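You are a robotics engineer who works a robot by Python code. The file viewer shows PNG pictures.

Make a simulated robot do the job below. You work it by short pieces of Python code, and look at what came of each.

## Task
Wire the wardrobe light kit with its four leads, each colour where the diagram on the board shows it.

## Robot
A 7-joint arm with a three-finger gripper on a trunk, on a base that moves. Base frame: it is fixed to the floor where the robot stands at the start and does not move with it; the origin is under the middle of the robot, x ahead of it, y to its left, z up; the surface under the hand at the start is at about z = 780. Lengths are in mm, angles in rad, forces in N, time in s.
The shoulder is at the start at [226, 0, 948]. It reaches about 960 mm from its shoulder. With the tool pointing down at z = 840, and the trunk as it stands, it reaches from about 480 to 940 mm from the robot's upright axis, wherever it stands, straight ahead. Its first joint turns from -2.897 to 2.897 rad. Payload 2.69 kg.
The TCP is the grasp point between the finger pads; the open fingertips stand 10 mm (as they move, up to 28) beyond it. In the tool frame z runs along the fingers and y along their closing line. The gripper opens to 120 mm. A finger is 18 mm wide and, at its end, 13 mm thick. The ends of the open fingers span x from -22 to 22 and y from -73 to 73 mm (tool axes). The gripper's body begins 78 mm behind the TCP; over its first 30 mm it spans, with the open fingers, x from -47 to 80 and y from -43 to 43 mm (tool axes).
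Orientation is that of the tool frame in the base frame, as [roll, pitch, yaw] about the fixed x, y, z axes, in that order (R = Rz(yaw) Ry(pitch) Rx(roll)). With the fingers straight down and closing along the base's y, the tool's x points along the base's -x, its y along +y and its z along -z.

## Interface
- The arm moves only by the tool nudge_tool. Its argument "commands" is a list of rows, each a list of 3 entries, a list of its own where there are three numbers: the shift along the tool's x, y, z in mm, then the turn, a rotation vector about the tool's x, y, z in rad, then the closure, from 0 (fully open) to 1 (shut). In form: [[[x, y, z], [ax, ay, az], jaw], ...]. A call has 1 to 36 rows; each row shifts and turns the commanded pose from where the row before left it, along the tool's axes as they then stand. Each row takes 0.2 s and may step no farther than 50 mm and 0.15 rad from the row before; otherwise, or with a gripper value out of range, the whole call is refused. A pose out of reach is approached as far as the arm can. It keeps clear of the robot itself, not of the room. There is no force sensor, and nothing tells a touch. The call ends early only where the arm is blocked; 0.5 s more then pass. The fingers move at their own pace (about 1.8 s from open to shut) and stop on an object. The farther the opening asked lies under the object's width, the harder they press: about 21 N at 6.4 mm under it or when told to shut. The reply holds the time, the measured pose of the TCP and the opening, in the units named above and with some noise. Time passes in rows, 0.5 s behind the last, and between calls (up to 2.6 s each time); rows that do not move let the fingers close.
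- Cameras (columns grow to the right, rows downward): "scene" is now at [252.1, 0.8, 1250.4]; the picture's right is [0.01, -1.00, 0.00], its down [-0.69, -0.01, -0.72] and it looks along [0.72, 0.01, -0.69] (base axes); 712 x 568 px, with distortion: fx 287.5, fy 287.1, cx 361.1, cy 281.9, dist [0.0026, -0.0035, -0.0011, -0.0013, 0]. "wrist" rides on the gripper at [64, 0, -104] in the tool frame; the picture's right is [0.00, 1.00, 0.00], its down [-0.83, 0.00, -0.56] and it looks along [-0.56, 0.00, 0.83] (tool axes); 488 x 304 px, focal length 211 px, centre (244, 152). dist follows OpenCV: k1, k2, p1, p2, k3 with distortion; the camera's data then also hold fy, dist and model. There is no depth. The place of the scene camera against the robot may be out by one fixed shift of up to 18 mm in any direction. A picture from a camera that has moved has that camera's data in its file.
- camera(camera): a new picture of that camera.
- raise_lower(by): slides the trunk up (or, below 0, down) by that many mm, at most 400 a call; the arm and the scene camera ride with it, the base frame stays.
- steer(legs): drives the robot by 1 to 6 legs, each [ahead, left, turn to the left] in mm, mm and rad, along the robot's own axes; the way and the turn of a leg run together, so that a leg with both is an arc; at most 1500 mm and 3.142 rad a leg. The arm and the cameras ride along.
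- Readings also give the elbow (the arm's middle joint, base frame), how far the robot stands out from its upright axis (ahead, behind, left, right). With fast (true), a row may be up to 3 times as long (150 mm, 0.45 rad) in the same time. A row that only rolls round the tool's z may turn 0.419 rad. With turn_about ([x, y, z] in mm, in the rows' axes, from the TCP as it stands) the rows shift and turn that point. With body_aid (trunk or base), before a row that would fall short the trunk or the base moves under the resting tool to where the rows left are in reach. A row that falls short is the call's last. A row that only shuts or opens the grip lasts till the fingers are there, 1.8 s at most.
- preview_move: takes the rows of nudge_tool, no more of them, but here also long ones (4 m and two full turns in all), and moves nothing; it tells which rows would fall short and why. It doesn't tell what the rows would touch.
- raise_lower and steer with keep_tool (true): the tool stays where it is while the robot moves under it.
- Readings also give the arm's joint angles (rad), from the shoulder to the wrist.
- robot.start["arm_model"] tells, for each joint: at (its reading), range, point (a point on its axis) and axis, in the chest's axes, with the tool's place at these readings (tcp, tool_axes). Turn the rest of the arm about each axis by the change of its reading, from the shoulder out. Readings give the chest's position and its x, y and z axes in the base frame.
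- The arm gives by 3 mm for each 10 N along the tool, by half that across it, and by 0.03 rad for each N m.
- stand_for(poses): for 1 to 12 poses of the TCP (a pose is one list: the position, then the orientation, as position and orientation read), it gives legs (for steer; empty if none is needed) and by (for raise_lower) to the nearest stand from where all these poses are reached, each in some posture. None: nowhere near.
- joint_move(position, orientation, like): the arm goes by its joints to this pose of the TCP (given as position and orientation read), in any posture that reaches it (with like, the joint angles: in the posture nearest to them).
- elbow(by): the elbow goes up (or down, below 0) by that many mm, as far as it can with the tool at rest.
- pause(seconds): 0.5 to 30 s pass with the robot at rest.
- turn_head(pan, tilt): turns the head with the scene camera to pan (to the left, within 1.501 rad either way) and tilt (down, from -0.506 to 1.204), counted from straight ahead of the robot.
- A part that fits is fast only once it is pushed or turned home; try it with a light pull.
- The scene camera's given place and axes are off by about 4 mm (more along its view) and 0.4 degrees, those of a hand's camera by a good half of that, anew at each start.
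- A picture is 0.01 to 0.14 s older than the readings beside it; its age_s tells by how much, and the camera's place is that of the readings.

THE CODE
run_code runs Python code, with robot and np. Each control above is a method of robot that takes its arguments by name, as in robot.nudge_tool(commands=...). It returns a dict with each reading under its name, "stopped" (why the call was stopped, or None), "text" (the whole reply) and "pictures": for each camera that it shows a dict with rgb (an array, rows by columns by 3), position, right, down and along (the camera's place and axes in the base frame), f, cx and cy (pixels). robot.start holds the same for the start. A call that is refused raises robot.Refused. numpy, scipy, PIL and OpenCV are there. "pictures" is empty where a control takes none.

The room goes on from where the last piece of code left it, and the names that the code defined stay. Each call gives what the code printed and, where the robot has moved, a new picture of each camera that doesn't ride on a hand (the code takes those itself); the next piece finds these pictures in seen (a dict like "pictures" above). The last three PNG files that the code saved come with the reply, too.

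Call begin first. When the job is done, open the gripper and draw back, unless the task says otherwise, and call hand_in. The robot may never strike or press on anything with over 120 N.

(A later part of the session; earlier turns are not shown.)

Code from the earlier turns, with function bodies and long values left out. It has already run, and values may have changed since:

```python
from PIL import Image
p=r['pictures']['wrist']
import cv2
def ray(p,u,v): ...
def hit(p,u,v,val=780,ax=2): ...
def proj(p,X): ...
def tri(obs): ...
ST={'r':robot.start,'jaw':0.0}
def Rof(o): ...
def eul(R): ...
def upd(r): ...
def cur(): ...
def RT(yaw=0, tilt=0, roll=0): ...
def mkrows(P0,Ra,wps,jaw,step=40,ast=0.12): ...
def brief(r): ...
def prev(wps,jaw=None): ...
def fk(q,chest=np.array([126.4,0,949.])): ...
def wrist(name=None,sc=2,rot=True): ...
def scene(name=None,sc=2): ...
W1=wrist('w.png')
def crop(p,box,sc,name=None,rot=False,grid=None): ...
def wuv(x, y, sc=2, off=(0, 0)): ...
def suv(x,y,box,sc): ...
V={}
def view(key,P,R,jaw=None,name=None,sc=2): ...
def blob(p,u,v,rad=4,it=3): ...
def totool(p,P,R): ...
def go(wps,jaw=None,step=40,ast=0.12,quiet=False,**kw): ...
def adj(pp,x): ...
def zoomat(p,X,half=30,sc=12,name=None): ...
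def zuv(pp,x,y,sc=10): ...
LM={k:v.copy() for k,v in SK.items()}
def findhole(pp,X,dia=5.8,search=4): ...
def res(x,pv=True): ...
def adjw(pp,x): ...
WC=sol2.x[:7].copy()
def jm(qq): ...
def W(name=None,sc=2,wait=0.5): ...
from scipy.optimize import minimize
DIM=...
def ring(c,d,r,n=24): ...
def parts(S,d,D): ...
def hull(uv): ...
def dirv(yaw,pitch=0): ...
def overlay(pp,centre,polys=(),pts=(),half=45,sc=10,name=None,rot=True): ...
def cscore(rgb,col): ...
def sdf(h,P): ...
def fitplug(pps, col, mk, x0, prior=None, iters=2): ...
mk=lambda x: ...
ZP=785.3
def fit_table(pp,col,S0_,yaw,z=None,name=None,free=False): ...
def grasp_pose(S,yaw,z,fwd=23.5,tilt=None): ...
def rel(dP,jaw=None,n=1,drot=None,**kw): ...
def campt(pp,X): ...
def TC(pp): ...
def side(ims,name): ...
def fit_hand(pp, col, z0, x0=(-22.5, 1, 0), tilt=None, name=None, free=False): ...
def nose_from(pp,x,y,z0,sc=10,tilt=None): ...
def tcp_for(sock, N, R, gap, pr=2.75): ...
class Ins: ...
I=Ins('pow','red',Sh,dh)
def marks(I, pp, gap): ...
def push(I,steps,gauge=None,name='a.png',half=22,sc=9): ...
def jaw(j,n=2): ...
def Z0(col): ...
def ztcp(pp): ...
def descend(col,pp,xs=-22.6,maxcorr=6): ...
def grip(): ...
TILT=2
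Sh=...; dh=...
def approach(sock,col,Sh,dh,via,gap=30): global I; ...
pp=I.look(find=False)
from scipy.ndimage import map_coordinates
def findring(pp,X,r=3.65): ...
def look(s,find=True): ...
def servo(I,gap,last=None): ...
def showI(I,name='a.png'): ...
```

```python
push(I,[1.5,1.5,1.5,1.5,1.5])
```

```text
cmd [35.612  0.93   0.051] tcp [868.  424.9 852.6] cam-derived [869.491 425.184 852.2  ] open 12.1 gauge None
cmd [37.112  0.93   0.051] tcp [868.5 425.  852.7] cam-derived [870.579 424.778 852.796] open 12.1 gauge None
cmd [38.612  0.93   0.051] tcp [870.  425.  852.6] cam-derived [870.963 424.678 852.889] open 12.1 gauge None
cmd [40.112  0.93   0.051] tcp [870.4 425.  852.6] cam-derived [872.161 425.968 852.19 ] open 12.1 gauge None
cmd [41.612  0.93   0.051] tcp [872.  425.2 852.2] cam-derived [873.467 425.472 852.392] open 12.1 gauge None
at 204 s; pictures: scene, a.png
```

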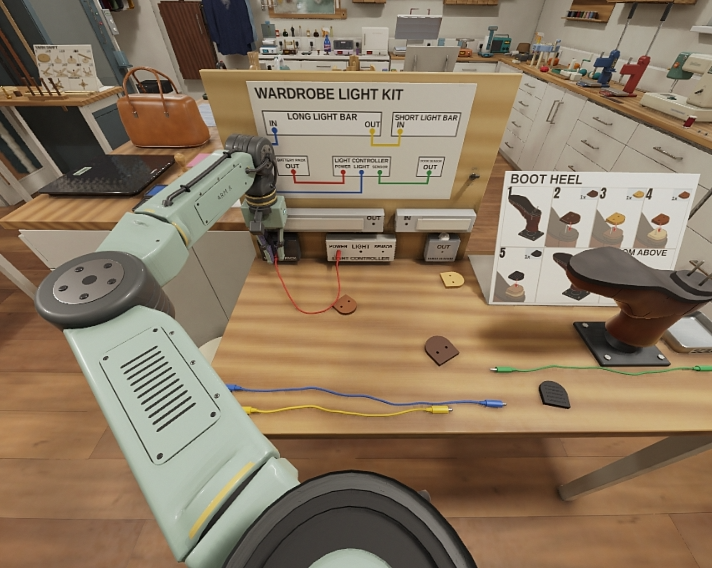

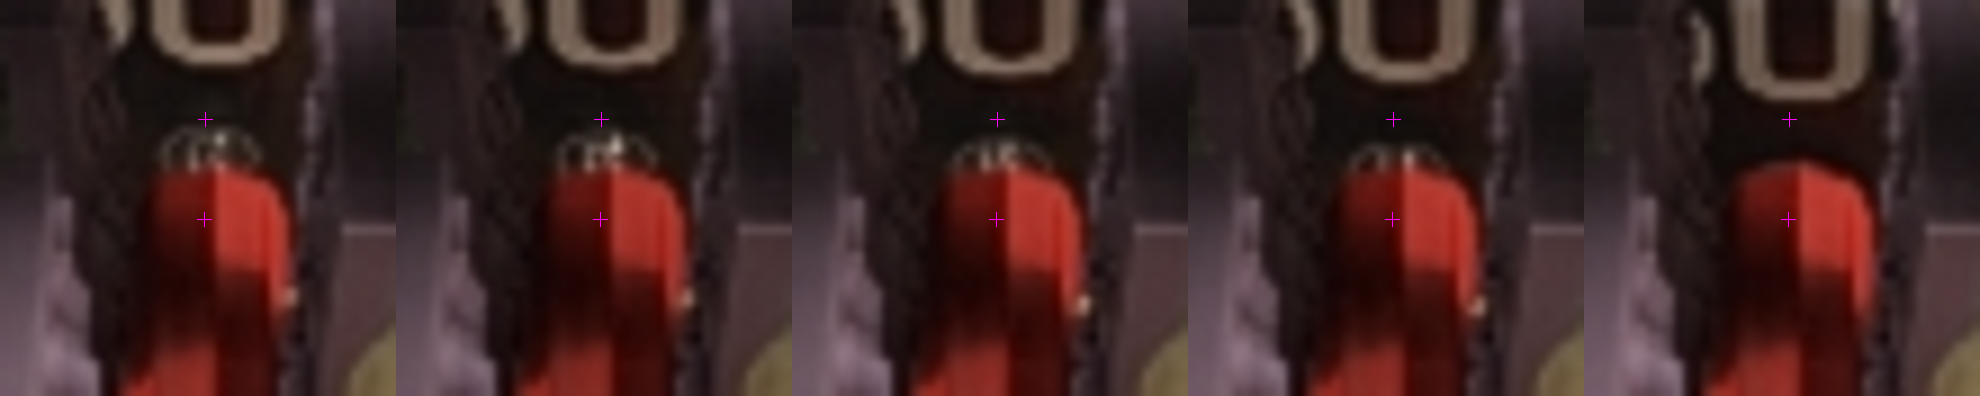

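```python
push(I,[1.5,1.5,1.5,1.2]);print(ST['r']['orientation'])
```

```text
cmd [43.112  0.93   0.051] tcp [872.8 425.  852. ] cam-derived [873.487 425.378 852.399] open 12.1 gauge None
cmd [44.612  0.93   0.051] tcp [872.9 425.  851.7] cam-derived [875.334 425.849 851.425] open 12.1 gauge None
cmd [46.112  0.93   0.051] tcp [872.9 425.2 851.6] cam-derived [873.666 426.026 851.744] open 12.1 gauge None
cmd [47.312  0.93   0.051] tcp [873.7 425.6 852.3] cam-derived [873.568 426.127 851.945] open 12.1 gauge None
[-3.137, 0.039, 3.14]
at 208 s; pictures: scene, a.png
```

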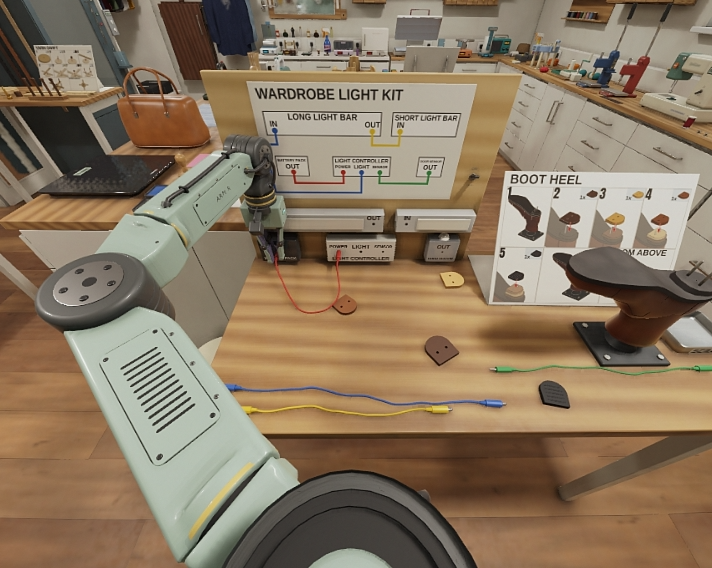

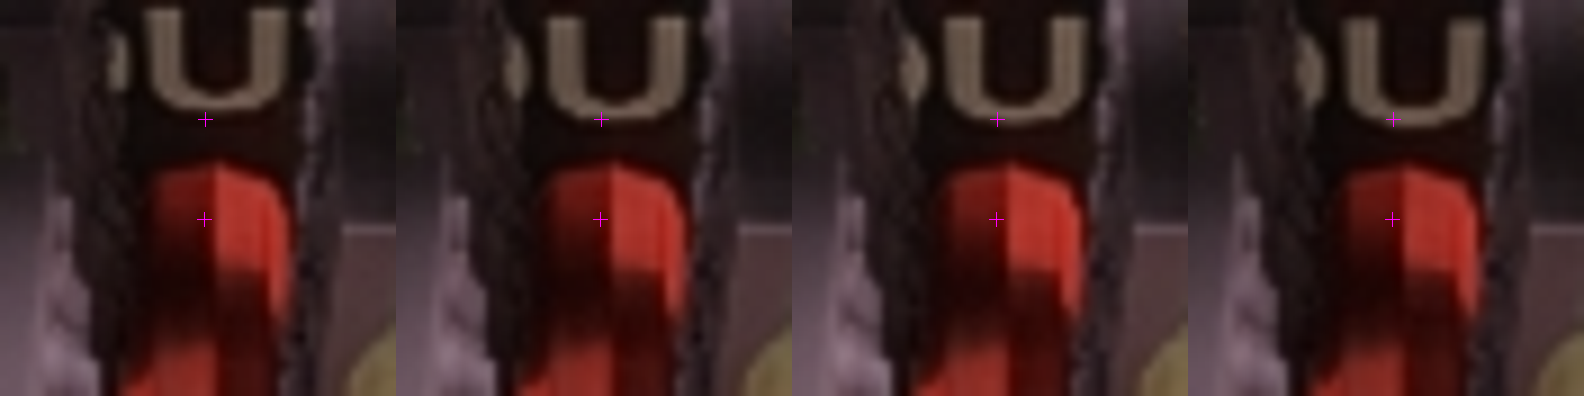

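```python
def confirm(I,back,over=5.0,reg=5.0,name='a.png'):
    I.move(np.array([-back,0,0]),n=3)
    jaw(0.83);p0=W()
    I.move(np.array([-reg,0,0]),n=2);p1=W()
    jaw(1.0,3);p2=W();print('opening',ST['r']['opening'])
    I.move(np.array([over,0,0]),n=4);p3=W()
    I.move(np.array([-over,0,0]),n=3);p4=W()
    I.move(np.array([-1.0,0,0]),n=2);p5=W()
    I.move(np.array([3.0,0,0]),n=2);I.move(np.array([-2.0,0,0]),n=2)
    L=(p0,p1,p2,p3,p4,p5)
    for pp in L: print(pp['tcp'][0],pp['tcp'][1][:,2])
    side([overlay(TC(pp),I.Sh+I.dh*2,pts=[I.Sh+I.dh*I.D['pin'],I.Sh],half=26,sc=6) for pp in L],name)
    return L
L=confirm(I,7.3)
```

```text
opening 11.9
[873.5 425.5 852.2] [ 0.033  0.004 -0.999]
[869.1 425.  851.4] [ 0.033  0.004 -0.999]
[869.1 425.3 851.3] [ 0.033  0.004 -0.999]
[869.5 425.4 851.6] [ 0.022  0.003 -1.   ]
[869.2 425.3 851.2] [ 0.035  0.006 -0.999]
[869.2 425.3 851.1] [ 0.039  0.005 -0.999]
at 218 s; pictures: scene, a.png
```

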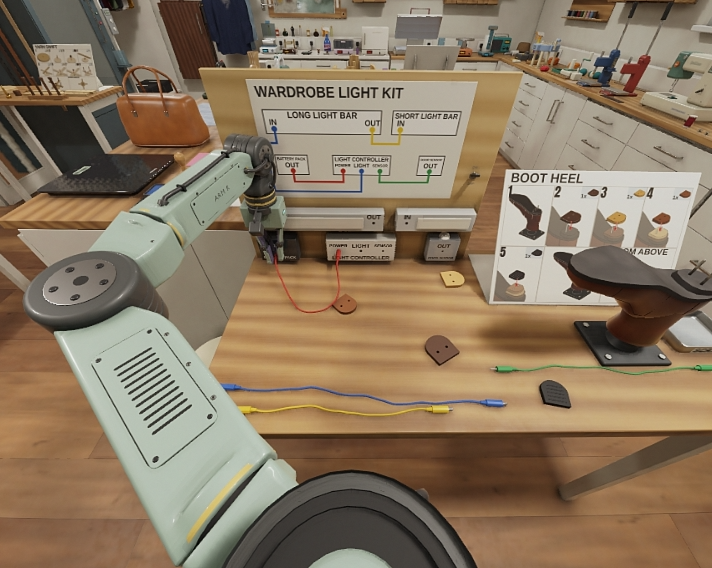

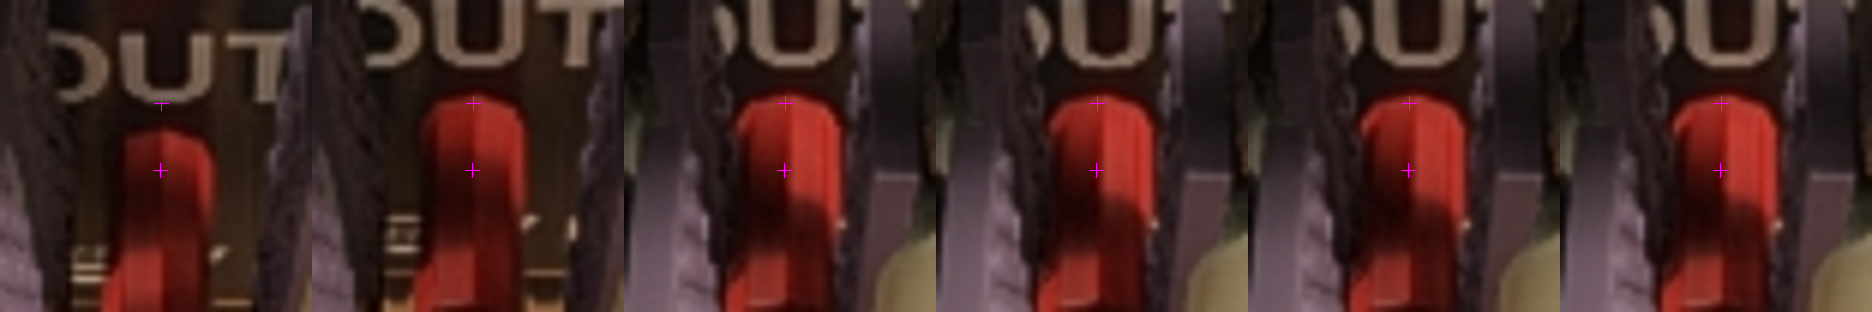

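```python
I.move(np.array([7.0,0,0]),n=5);p3=W();print(p3['tcp'][0],p3['tcp'][1][:,2])
I.move(np.array([-7.0,0,0]),n=3);p4=W();print(p4['tcp'][0],p4['tcp'][1][:,2])
side([overlay(TC(pp),I.Sh+I.dh*2,pts=[I.Sh+I.dh*I.D['pin'],I.Sh],half=26,sc=10) for pp in (L[4],p3,p4)],'a.png')
jaw(0.75)
rel([-10,0,35],n=3)
r=go([([810,380,900],RT(10,5)),([825,350,885],RT(65,10))],jaw=0.5)
Wh=W('b.png')
for n in ['bat']:
    overlay(Wh,LM[n]-[14,0,0],parts(LM[n],dirv(0),DIM['red']),name='c.png',half=35,sc=12)
```

```text
[869.8 425.9 851.6] [ 0.015  0.004 -1.   ]
[868.7 424.8 851.1] [ 0.033  0.005 -0.999]
t 225.9 pos [825.4 349.5 886.9] ori [3.138, 0.168, -2.004] open 59.6 q [-0.993, 1.888, 1.574, 1.588, -1.721, -1.592, -1.731] elbow [492.0, 487.8, 1108.3] stopped None
at 226 s; pictures: scene, a.png, b.png, c.png
```

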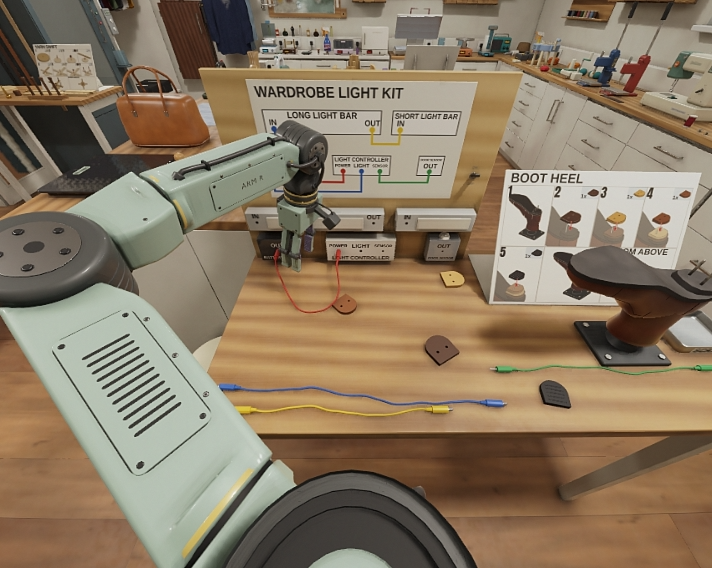

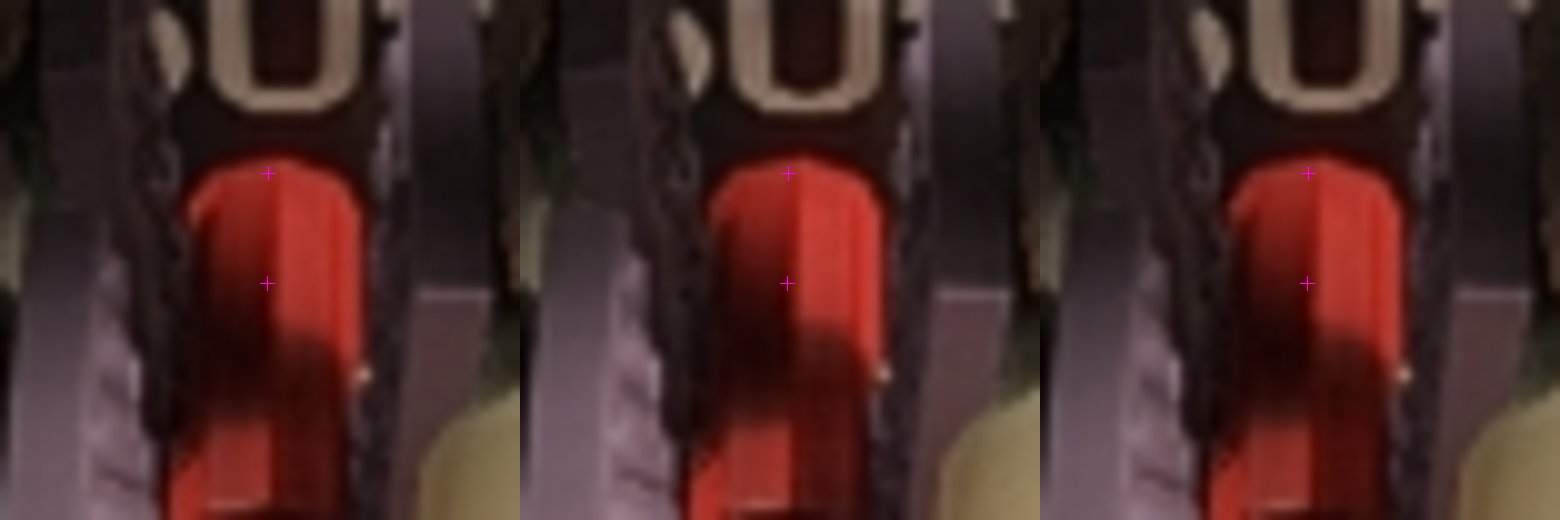

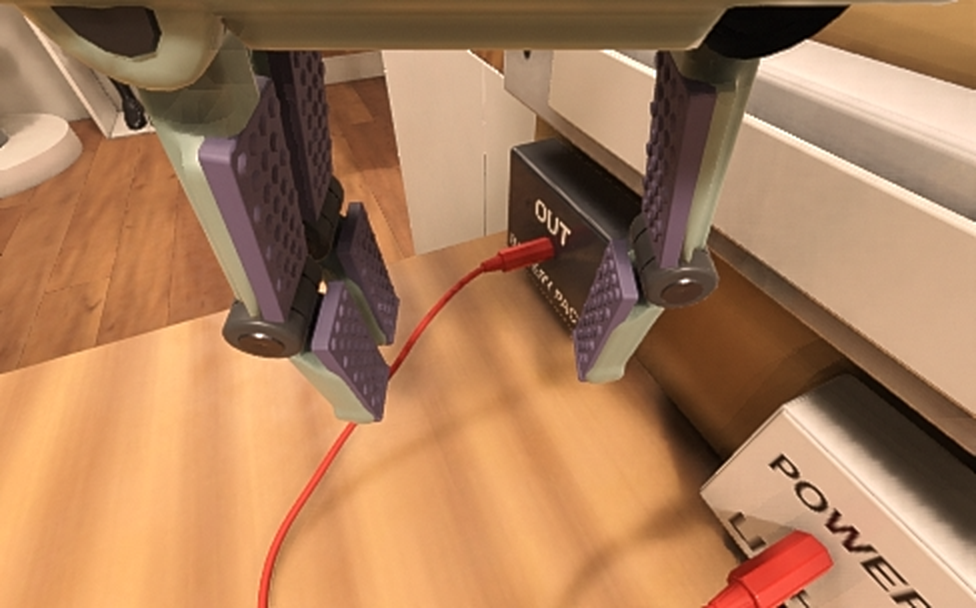

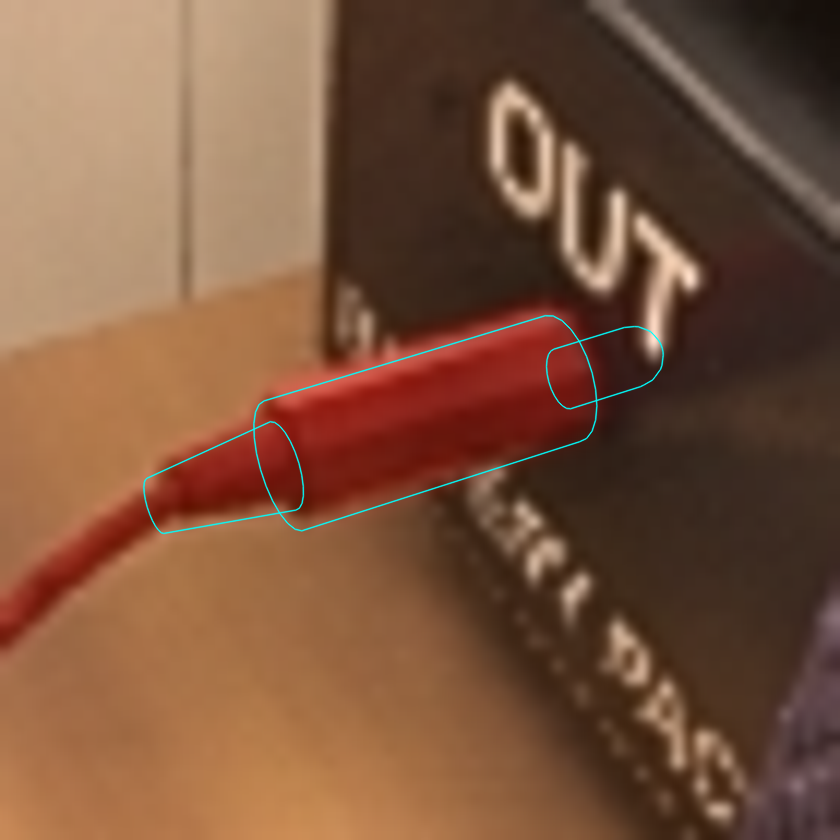

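```python
p_=adjw(p,WC)
for a in [(537,450),(525,425),(500,408),(460,398),(420,393),(330,385)]: print(hit(p_,a[0]/2,a[1]/2,994))
r=go([([790,330,920],RT(50,5)),([680,200,920],RT(-20,2)),([595,60,880],RT(-90,0)),([588,-25,850],RT(-90,0))],jaw=0.75)
Wa=W('a.png')
```

```text
[ 642.852 -115.92   994.   ]
[ 621.614 -123.859  994.   ]
[ 608.33  -137.685  994.   ]
[ 600.923 -158.459  994.   ]
[ 597.332 -178.779  994.   ]
[ 591.738 -223.598  994.   ]
t 232.5 pos [590.5 -24.8 848.3] ori [-3.141, -0.001, 1.578] open 29.6 q [-0.422, 1.717, 1.415, 2.138, -1.778, -1.627, -0.171] elbow [613.6, 335.4, 1058.9] stopped None
at 233 s; pictures: scene, a.png
```

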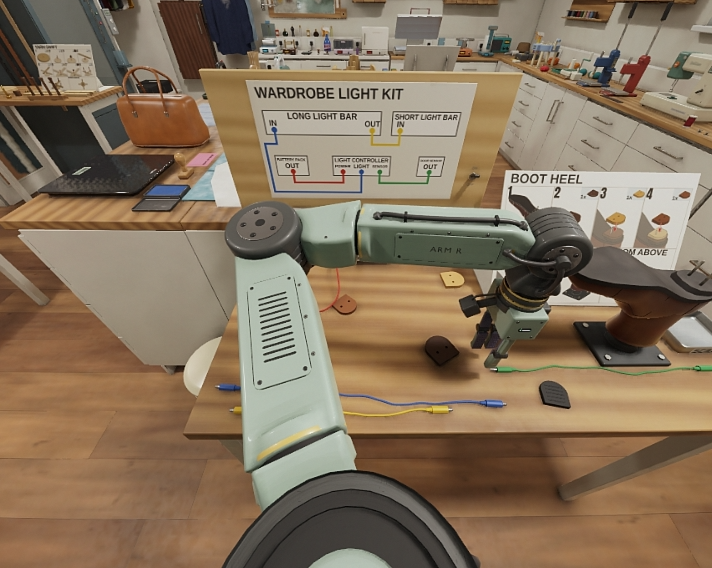

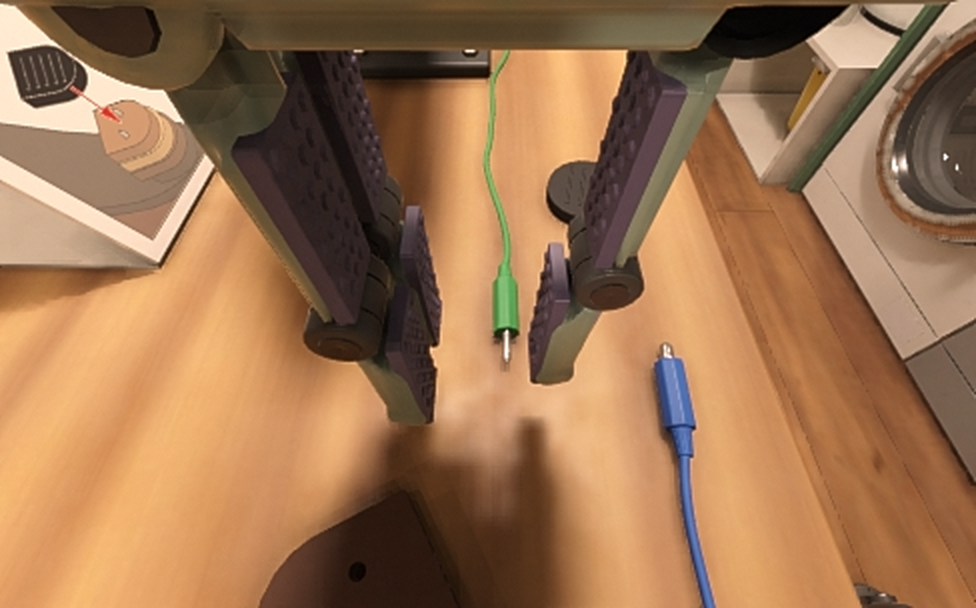

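```python
S,yaw=fit_table(Wa,'green',hit(Wa,*wuv(506,330),ZP),90,free=True,name='a.png')
print('tip',hit(Wa,*wuv(506,370),ZP))
Pg=S-dirv(yaw)*11;Pg[2]=826
r=go([(Pg,RT(yaw-180,0))],jaw=0.8,step=10)
Wb=W('b.png');S,yaw=fit_table(Wb,'green',S,yaw,free=True,name='c.png')
```

```text
fit [582.748 -57.082  89.589  23.853   5.35 ] rms 0.120 shoulder in tool [-32.347  -7.758  62.851] dir [1.    0.005 0.004]
tip [583.053 -36.522 785.3  ]
t 234.5 pos [579.6 -68.2 825.4] ori [3.14, 0.004, 1.569] open 23.4 q [-0.298, 1.707, 1.475, 2.084, -1.735, -1.583, -0.22] elbow [625.5, 292.5, 1049.9] stopped None
fit [582.193 -56.492  90.142  25.69    5.264] rms 0.136 shoulder in tool [11.873  2.408 40.157] dir [ 1.    -0.004 -0.004]
at 235 s; pictures: scene, a.png, b.png, c.png
```

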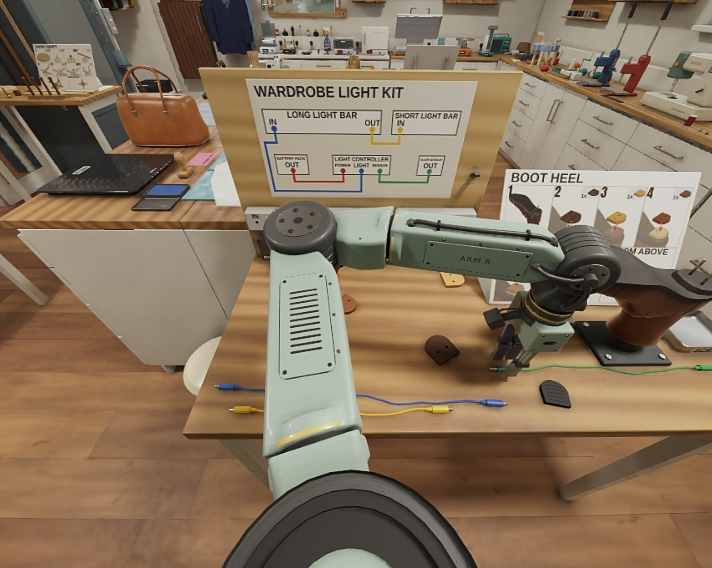

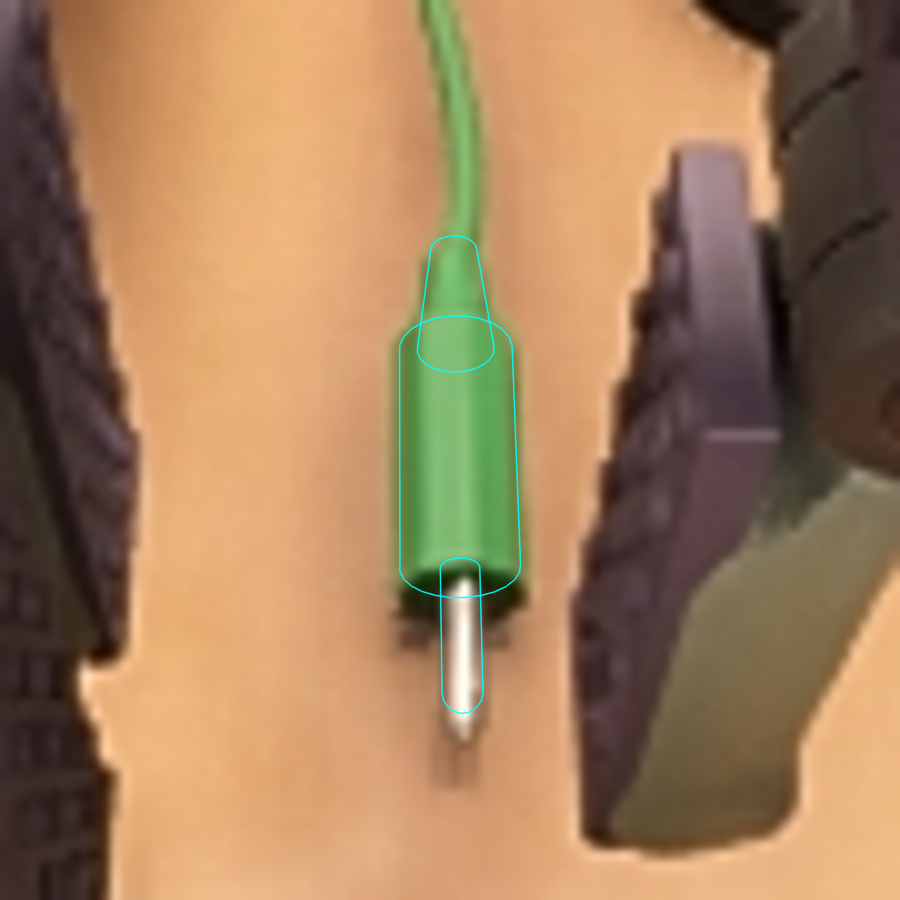

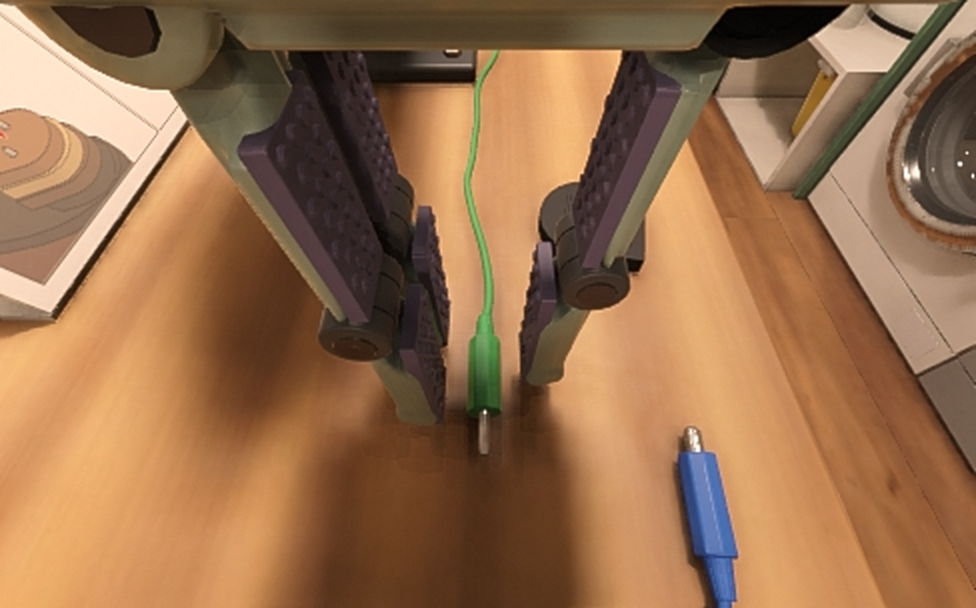

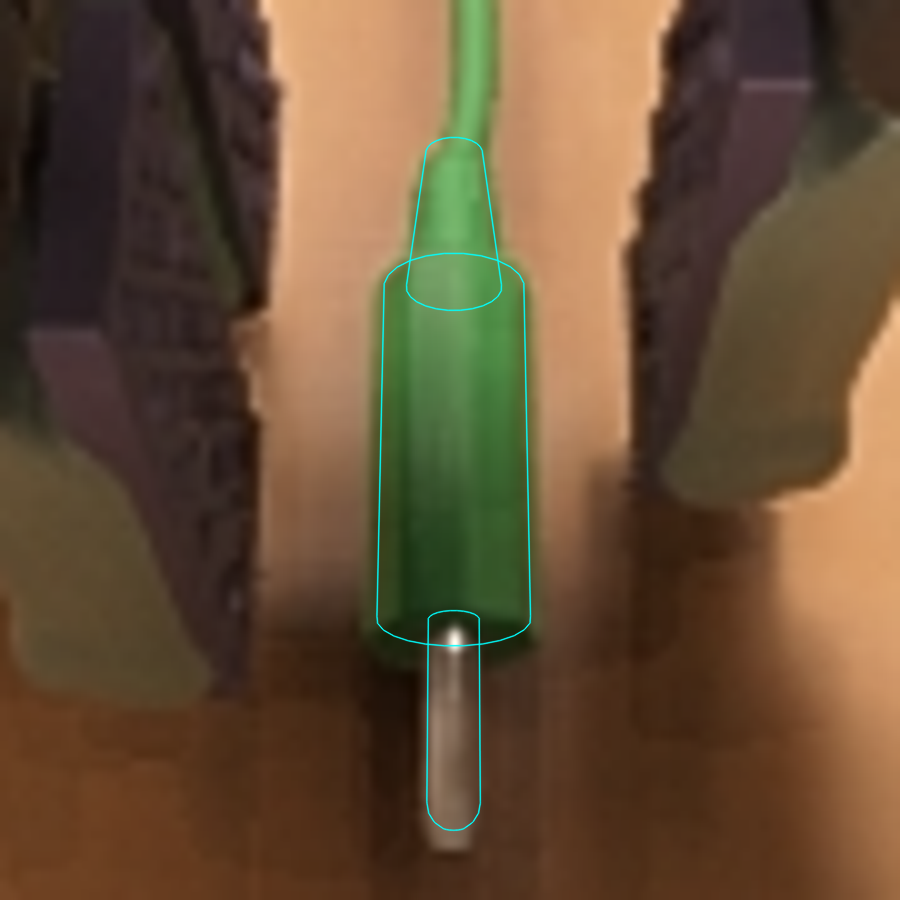

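```python
def cscore(rgb,col):
    x=rgb.astype(float)+1;R,G,B=x[...,0],x[...,1],x[...,2]
    if col=='red': s=(0.52-G/R)/0.2+0.5-0.2; s=np.where(R>70,s,0)
    if col=='blue': s=((B-R)/(B+R)+0.02)/0.6+0.5
    if col=='green': s=((G-R)/(G+R)+0.01)/0.36+0.5
    if col=='yellow': s=((G-B)/(G+B)-0.47)/0.35+0.5
    return np.clip(s,0,1)
DIM['green']=dict(L=27.7,r=5.8,pin=14,pr=1.75)
S,yaw=fit_table(Wb,'green',S,yaw,free=True)
dz=806.6-ztcp(Wb);print(dz)
rel([0,0,dz+4],n=3);rel([0,0,-4],n=3);Wc=W();print(ztcp(Wc))
grip();Wd=W()
rel([0,0,14],n=5);Wf=W(wait=1.0);print(ST['r']['opening'])
side([overlay(TC(p_),[0,0,23],half=50,sc=6) for p_ in (Wc,Wd,Wf)],'a.png')
```

```text
fit [582.257 -55.824  90.088  26.663   5.71 ] rms 0.116 shoulder in tool [12.541  2.471 40.154] dir [ 1.    -0.003 -0.004]
-19.7227060038814
808.2711354558548
opening 12.1
12.1
at 242 s; pictures: scene, a.png
```

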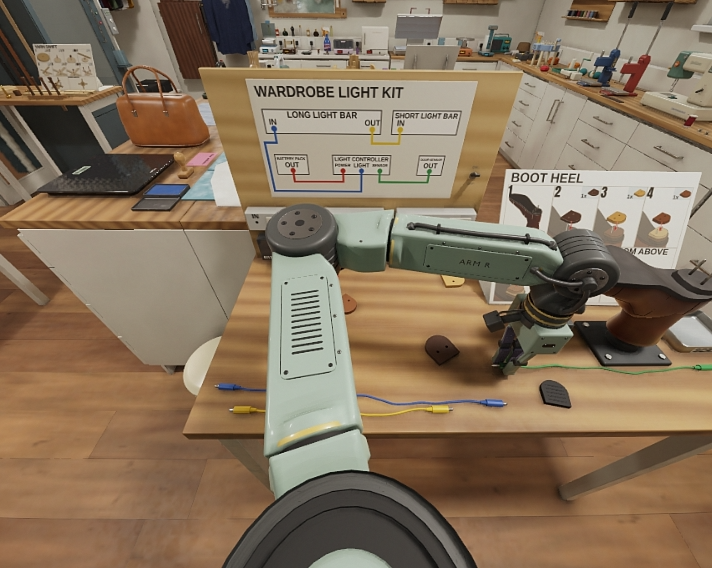

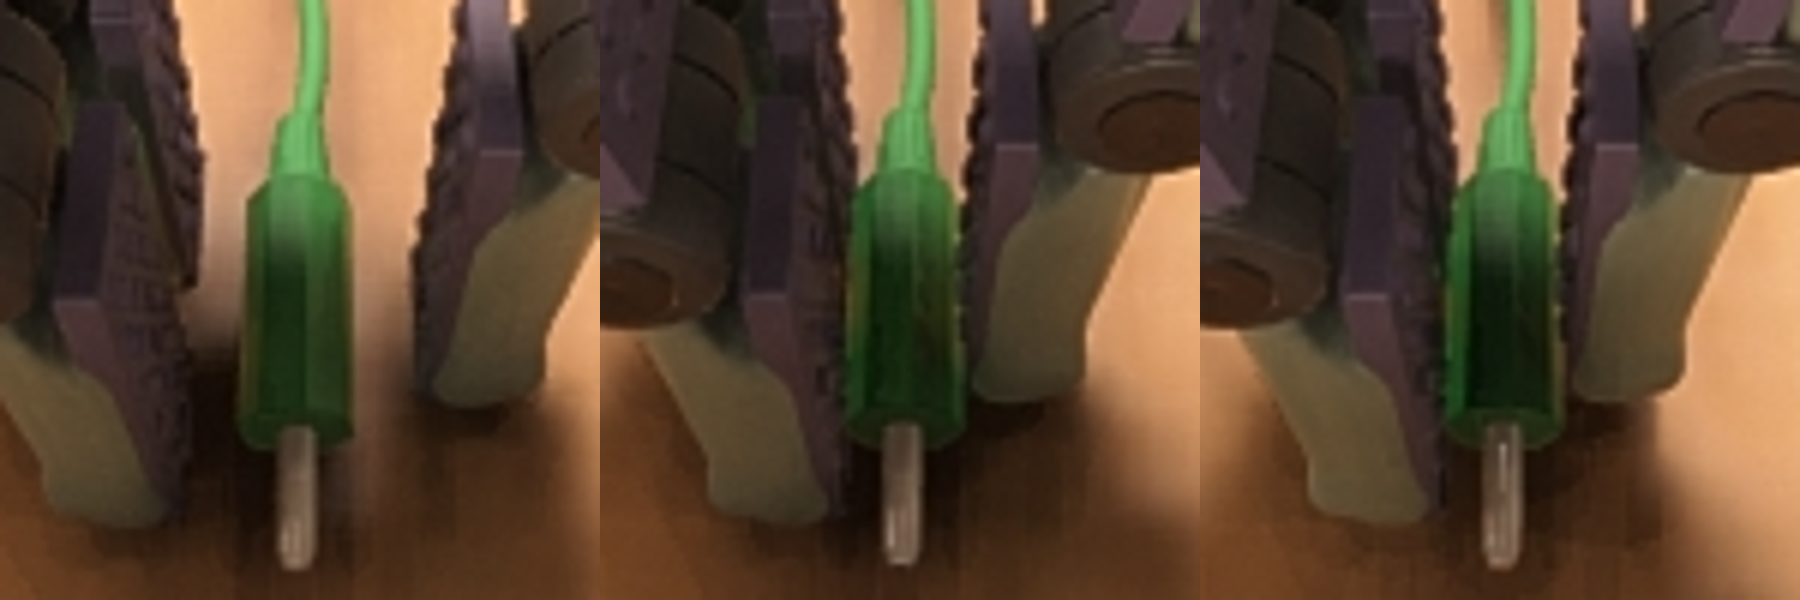

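```python
Rg=cur()[1]
r=go([([582,-40,836],None),([581,160,836],None)],step=10)
Wa=W('a.png')
```

```text
t 247.0 pos [579.2 158.  834.8] ori [3.139, 0.004, 1.569] open 12.1 q [-1.019, 1.63, 1.34, 2.426, -1.784, -1.672, 0.147] elbow [491.5, 507.4, 1026.2] stopped None
at 247 s; pictures: scene, a.png
```

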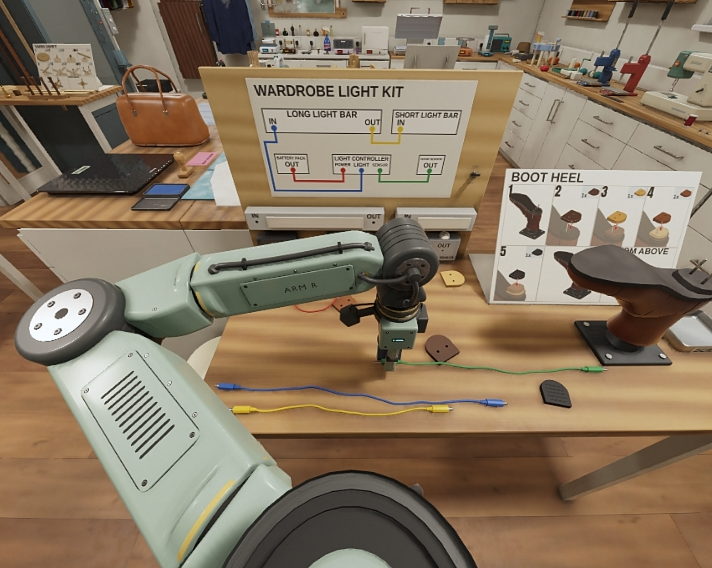

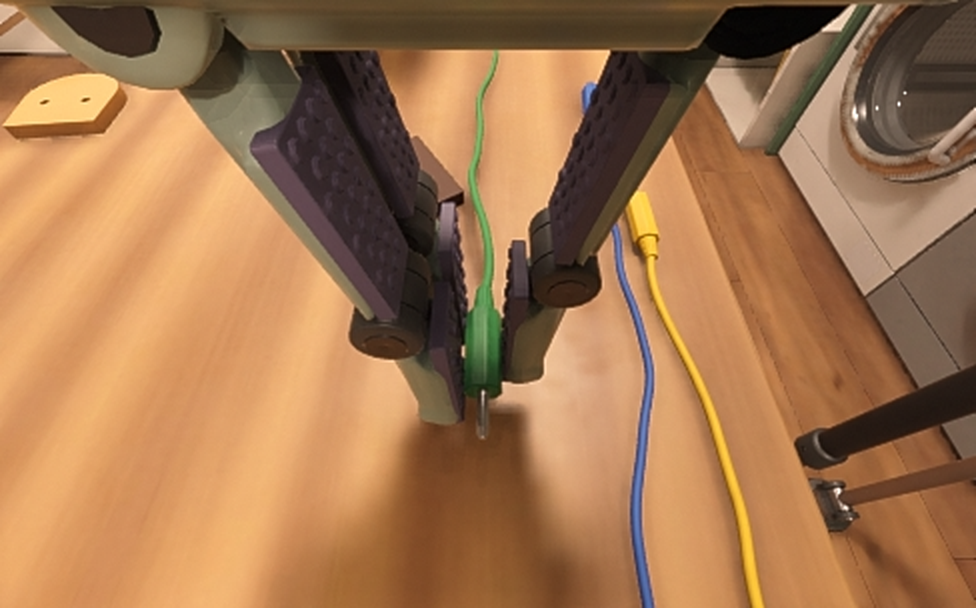

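```python
r=go([([586,362,832],Rg),([586,362,809.5],Rg)],step=10)
jaw(0.8)
rel([0,0,50],n=3)
r=go([([590,200,900],RT(-90,2)),([584,-10,850],RT(-90,2))])
Wa=W('a.png')
```

```text
t 252.6 pos [588.6 362.9 811. ] ori [3.14, 0.002, 1.569] open 12.1 q [-1.592, 1.532, 1.422, 2.34, -1.648, -1.702, 0.822] elbow [305.6, 579.2, 998.3] stopped None
t 257.0 pos [582.7 -11.1 851.9] ori [-3.139, 0.032, 1.571] open 24.1 q [-0.517, 1.899, 1.489, 2.199, -1.887, -1.41, -0.105] elbow [590.4, 358.8, 1124.3] stopped None
at 257 s; pictures: scene, a.png
```

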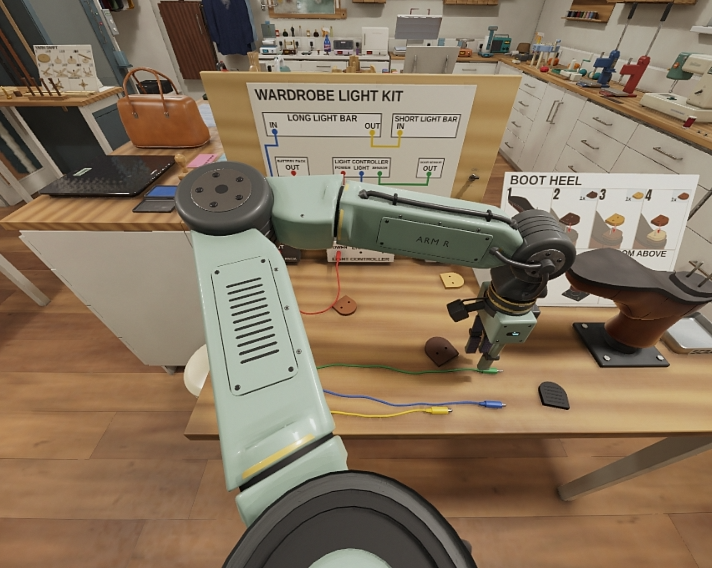

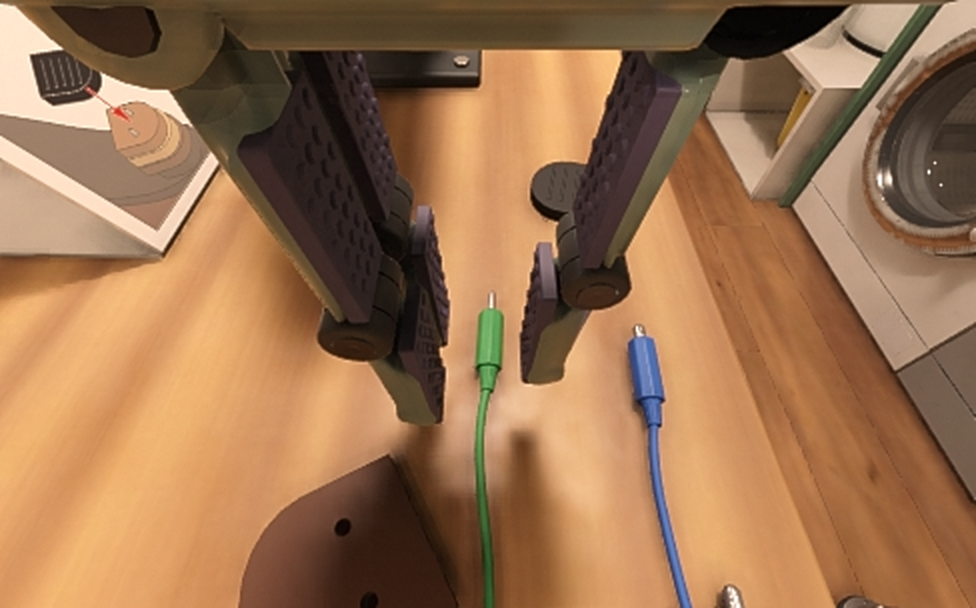

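```python
print('switch tip',tri([(adjw(V['a'],WC),*wuv(728,72)),(adjw(W1,WC),*wuv(745,217))]))
print('switch base',hit(adjw(V['a'],WC),*wuv(706,90),927,0))
print('brown corner',hit(Wa,*wuv(390,457),788))
TILT=2.5
S,yaw=fit_table(Wa,'green',hit(Wa,*wuv(491,312),ZP),-92,name='b.png')
ST['jaw']=0.84
r=go([grasp_pose(S,yaw,824,fwd=23)],step=10)
Wb=W()
pp,S_,d_,im=descend('green',Wb,xs=-22.2)
side([im,overlay(TC(pp),S_-d_*12,half=80,sc=5)],'a.png')
```

```text
switch tip (array([ 901.536,  -42.242, 1029.833]), [array([-0.8,  0.3]), array([ 0.6, -0.1])])
switch base [ 927.     -40.796 1018.997]
brown corner [618.232  10.974 788.   ]
fit [580.783 -54.165 -93.012] rms 0.100 shoulder in tool [-40.851  -1.383  67.82 ] dir [-0.998 -0.053  0.036]
t 258.6 pos [580.6 -29.6 823.1] ori [-3.138, 0.041, 1.513] open 18.6 q [-0.447, 1.864, 1.567, 2.19, -1.812, -1.363, -0.096] elbow [603.5, 336.9, 1110.2] stopped None
hand fit [-23.606   1.137   0.321] rms 0.098 S [-23.606   1.137  39.177] uv [246.848 145.509] [246.982 112.247]
corr [  0.568  -2.103 -11.691] dyaw 0.32170948836622715
hand fit [-19.831  -0.085   0.564] rms 0.137 S [-19.831  -0.085  24.321] uv [245.405 152.189] [245.183 116.082]
  z 811.78 v 152.19
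hand fit [-20.558  -0.039   0.554] rms 0.125 S [-20.558  -0.039  24.353] uv [245.467 153.029] [245.261 117.145]
  z 810.27 v 153.03
hand fit [-21.63   -0.135   0.54 ] rms 0.112 S [-21.63   -0.135  24.4  ] uv [245.322 154.26 ] [245.11  118.701]
  z 809.43 v 154.26
hand fit [-21.841  -0.196   0.546] rms 0.114 S [-21.841  -0.196  24.409] uv [245.234 154.501] [245.007 119.006]
  z 809.16 v 154.5
at 263 s; pictures: scene, b.png, a.png
```

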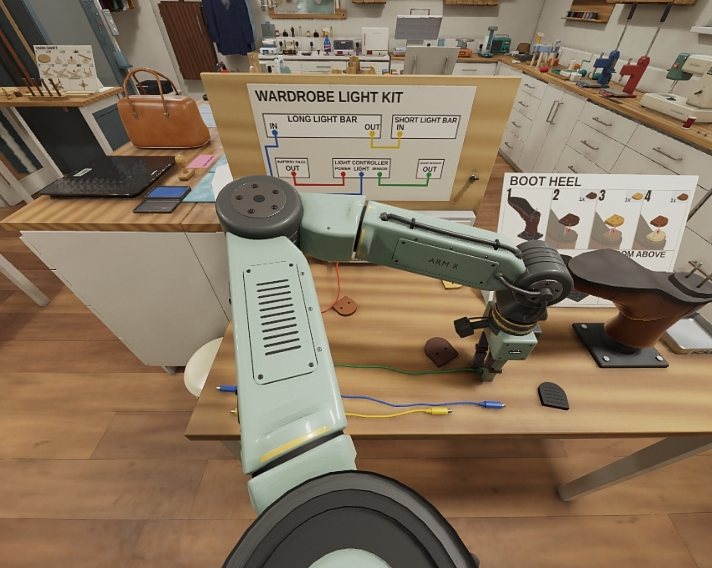

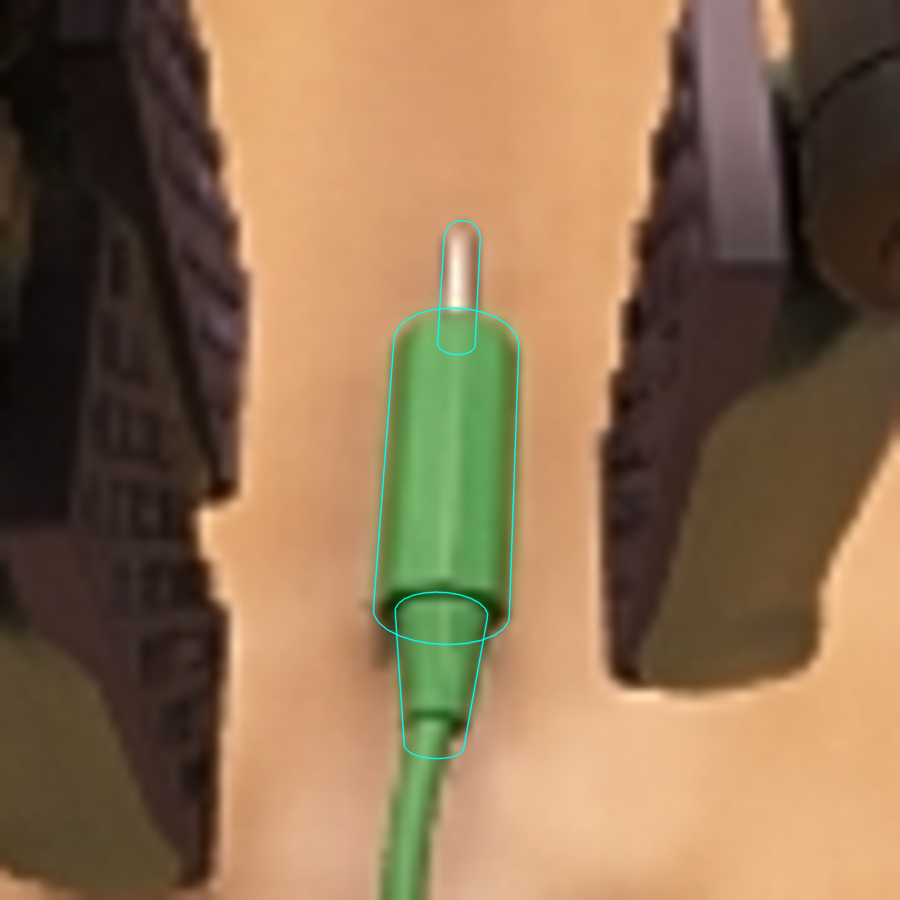

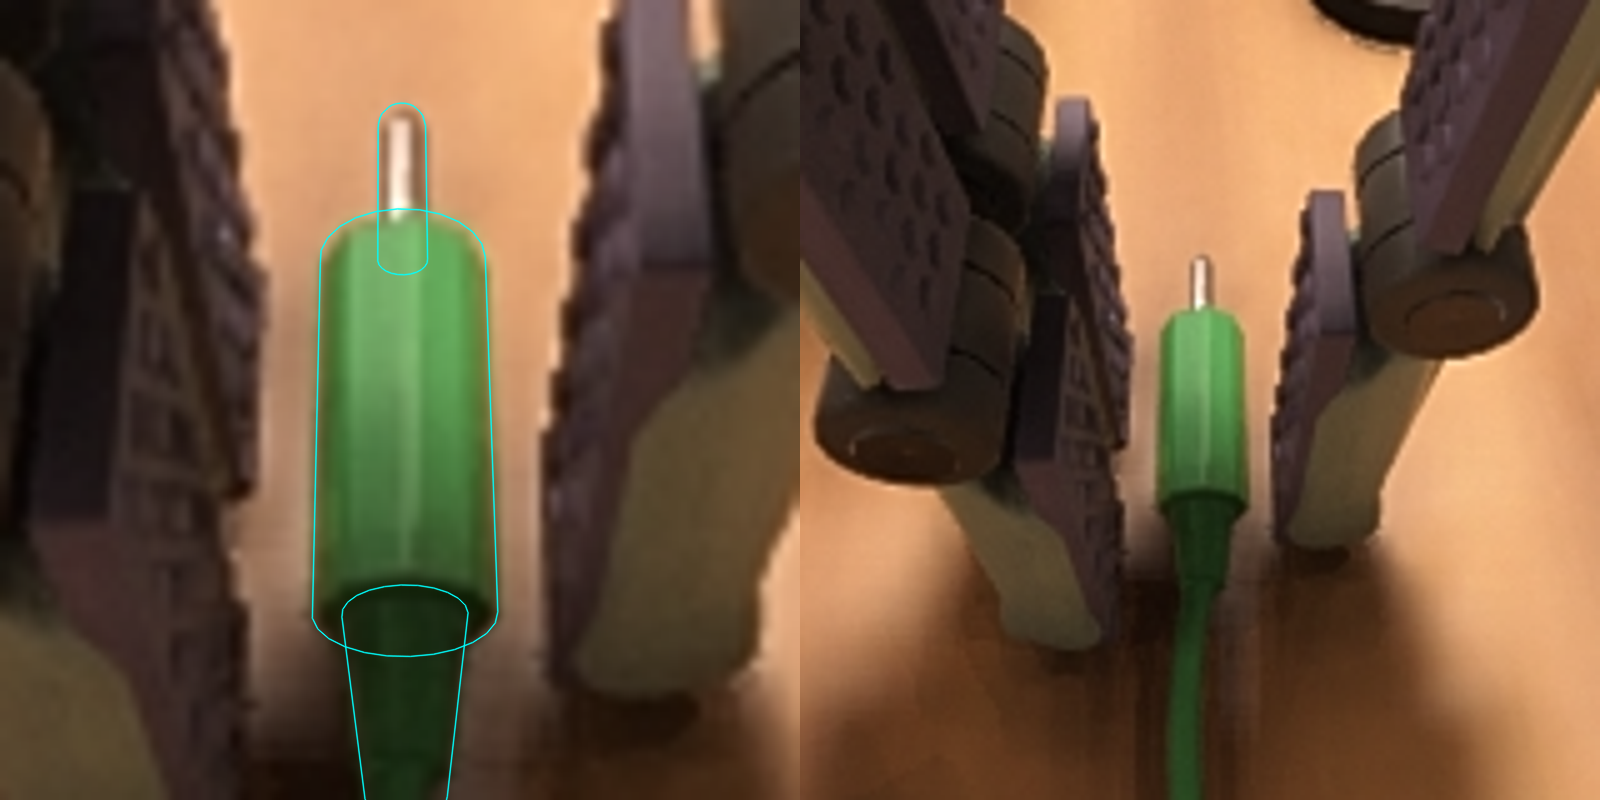

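```python
def take(col,press=0.8):
    rel([0,0,-press]);grip()
    Wd=W(wait=1.0);print(ST['r']['opening'],ztcp(Wd))
    rel([0,0,10],n=5)
    Wf=W(wait=1.0);print(ST['r']['opening'])
    side([overlay(TC(p_),[-12,0,24],half=40) for p_ in (Wd,Wf)],'a.png')
    if ST['r']['opening']>5:
        fit_hand(Wd,col,Z0(col))
        Sh,dh,i2=fit_hand(Wf,col,Z0(col),name='b.png');return Sh,dh,Wf
Sh,dh,Wf=take('green')
```

```text
opening 12.0
12.0 808.3401005198159
12.0
hand fit [-22.297   0.016  -0.071] rms 0.113 S [-22.297   0.016  24.429] uv [245.532 155.021] [245.819 119.661]
hand fit [-22.328   0.128   0.345] rms 0.123 S [-22.328   0.128  24.43 ] uv [245.692 155.056] [245.677 119.706]
at 268 s; pictures: scene, a.png, b.png
```

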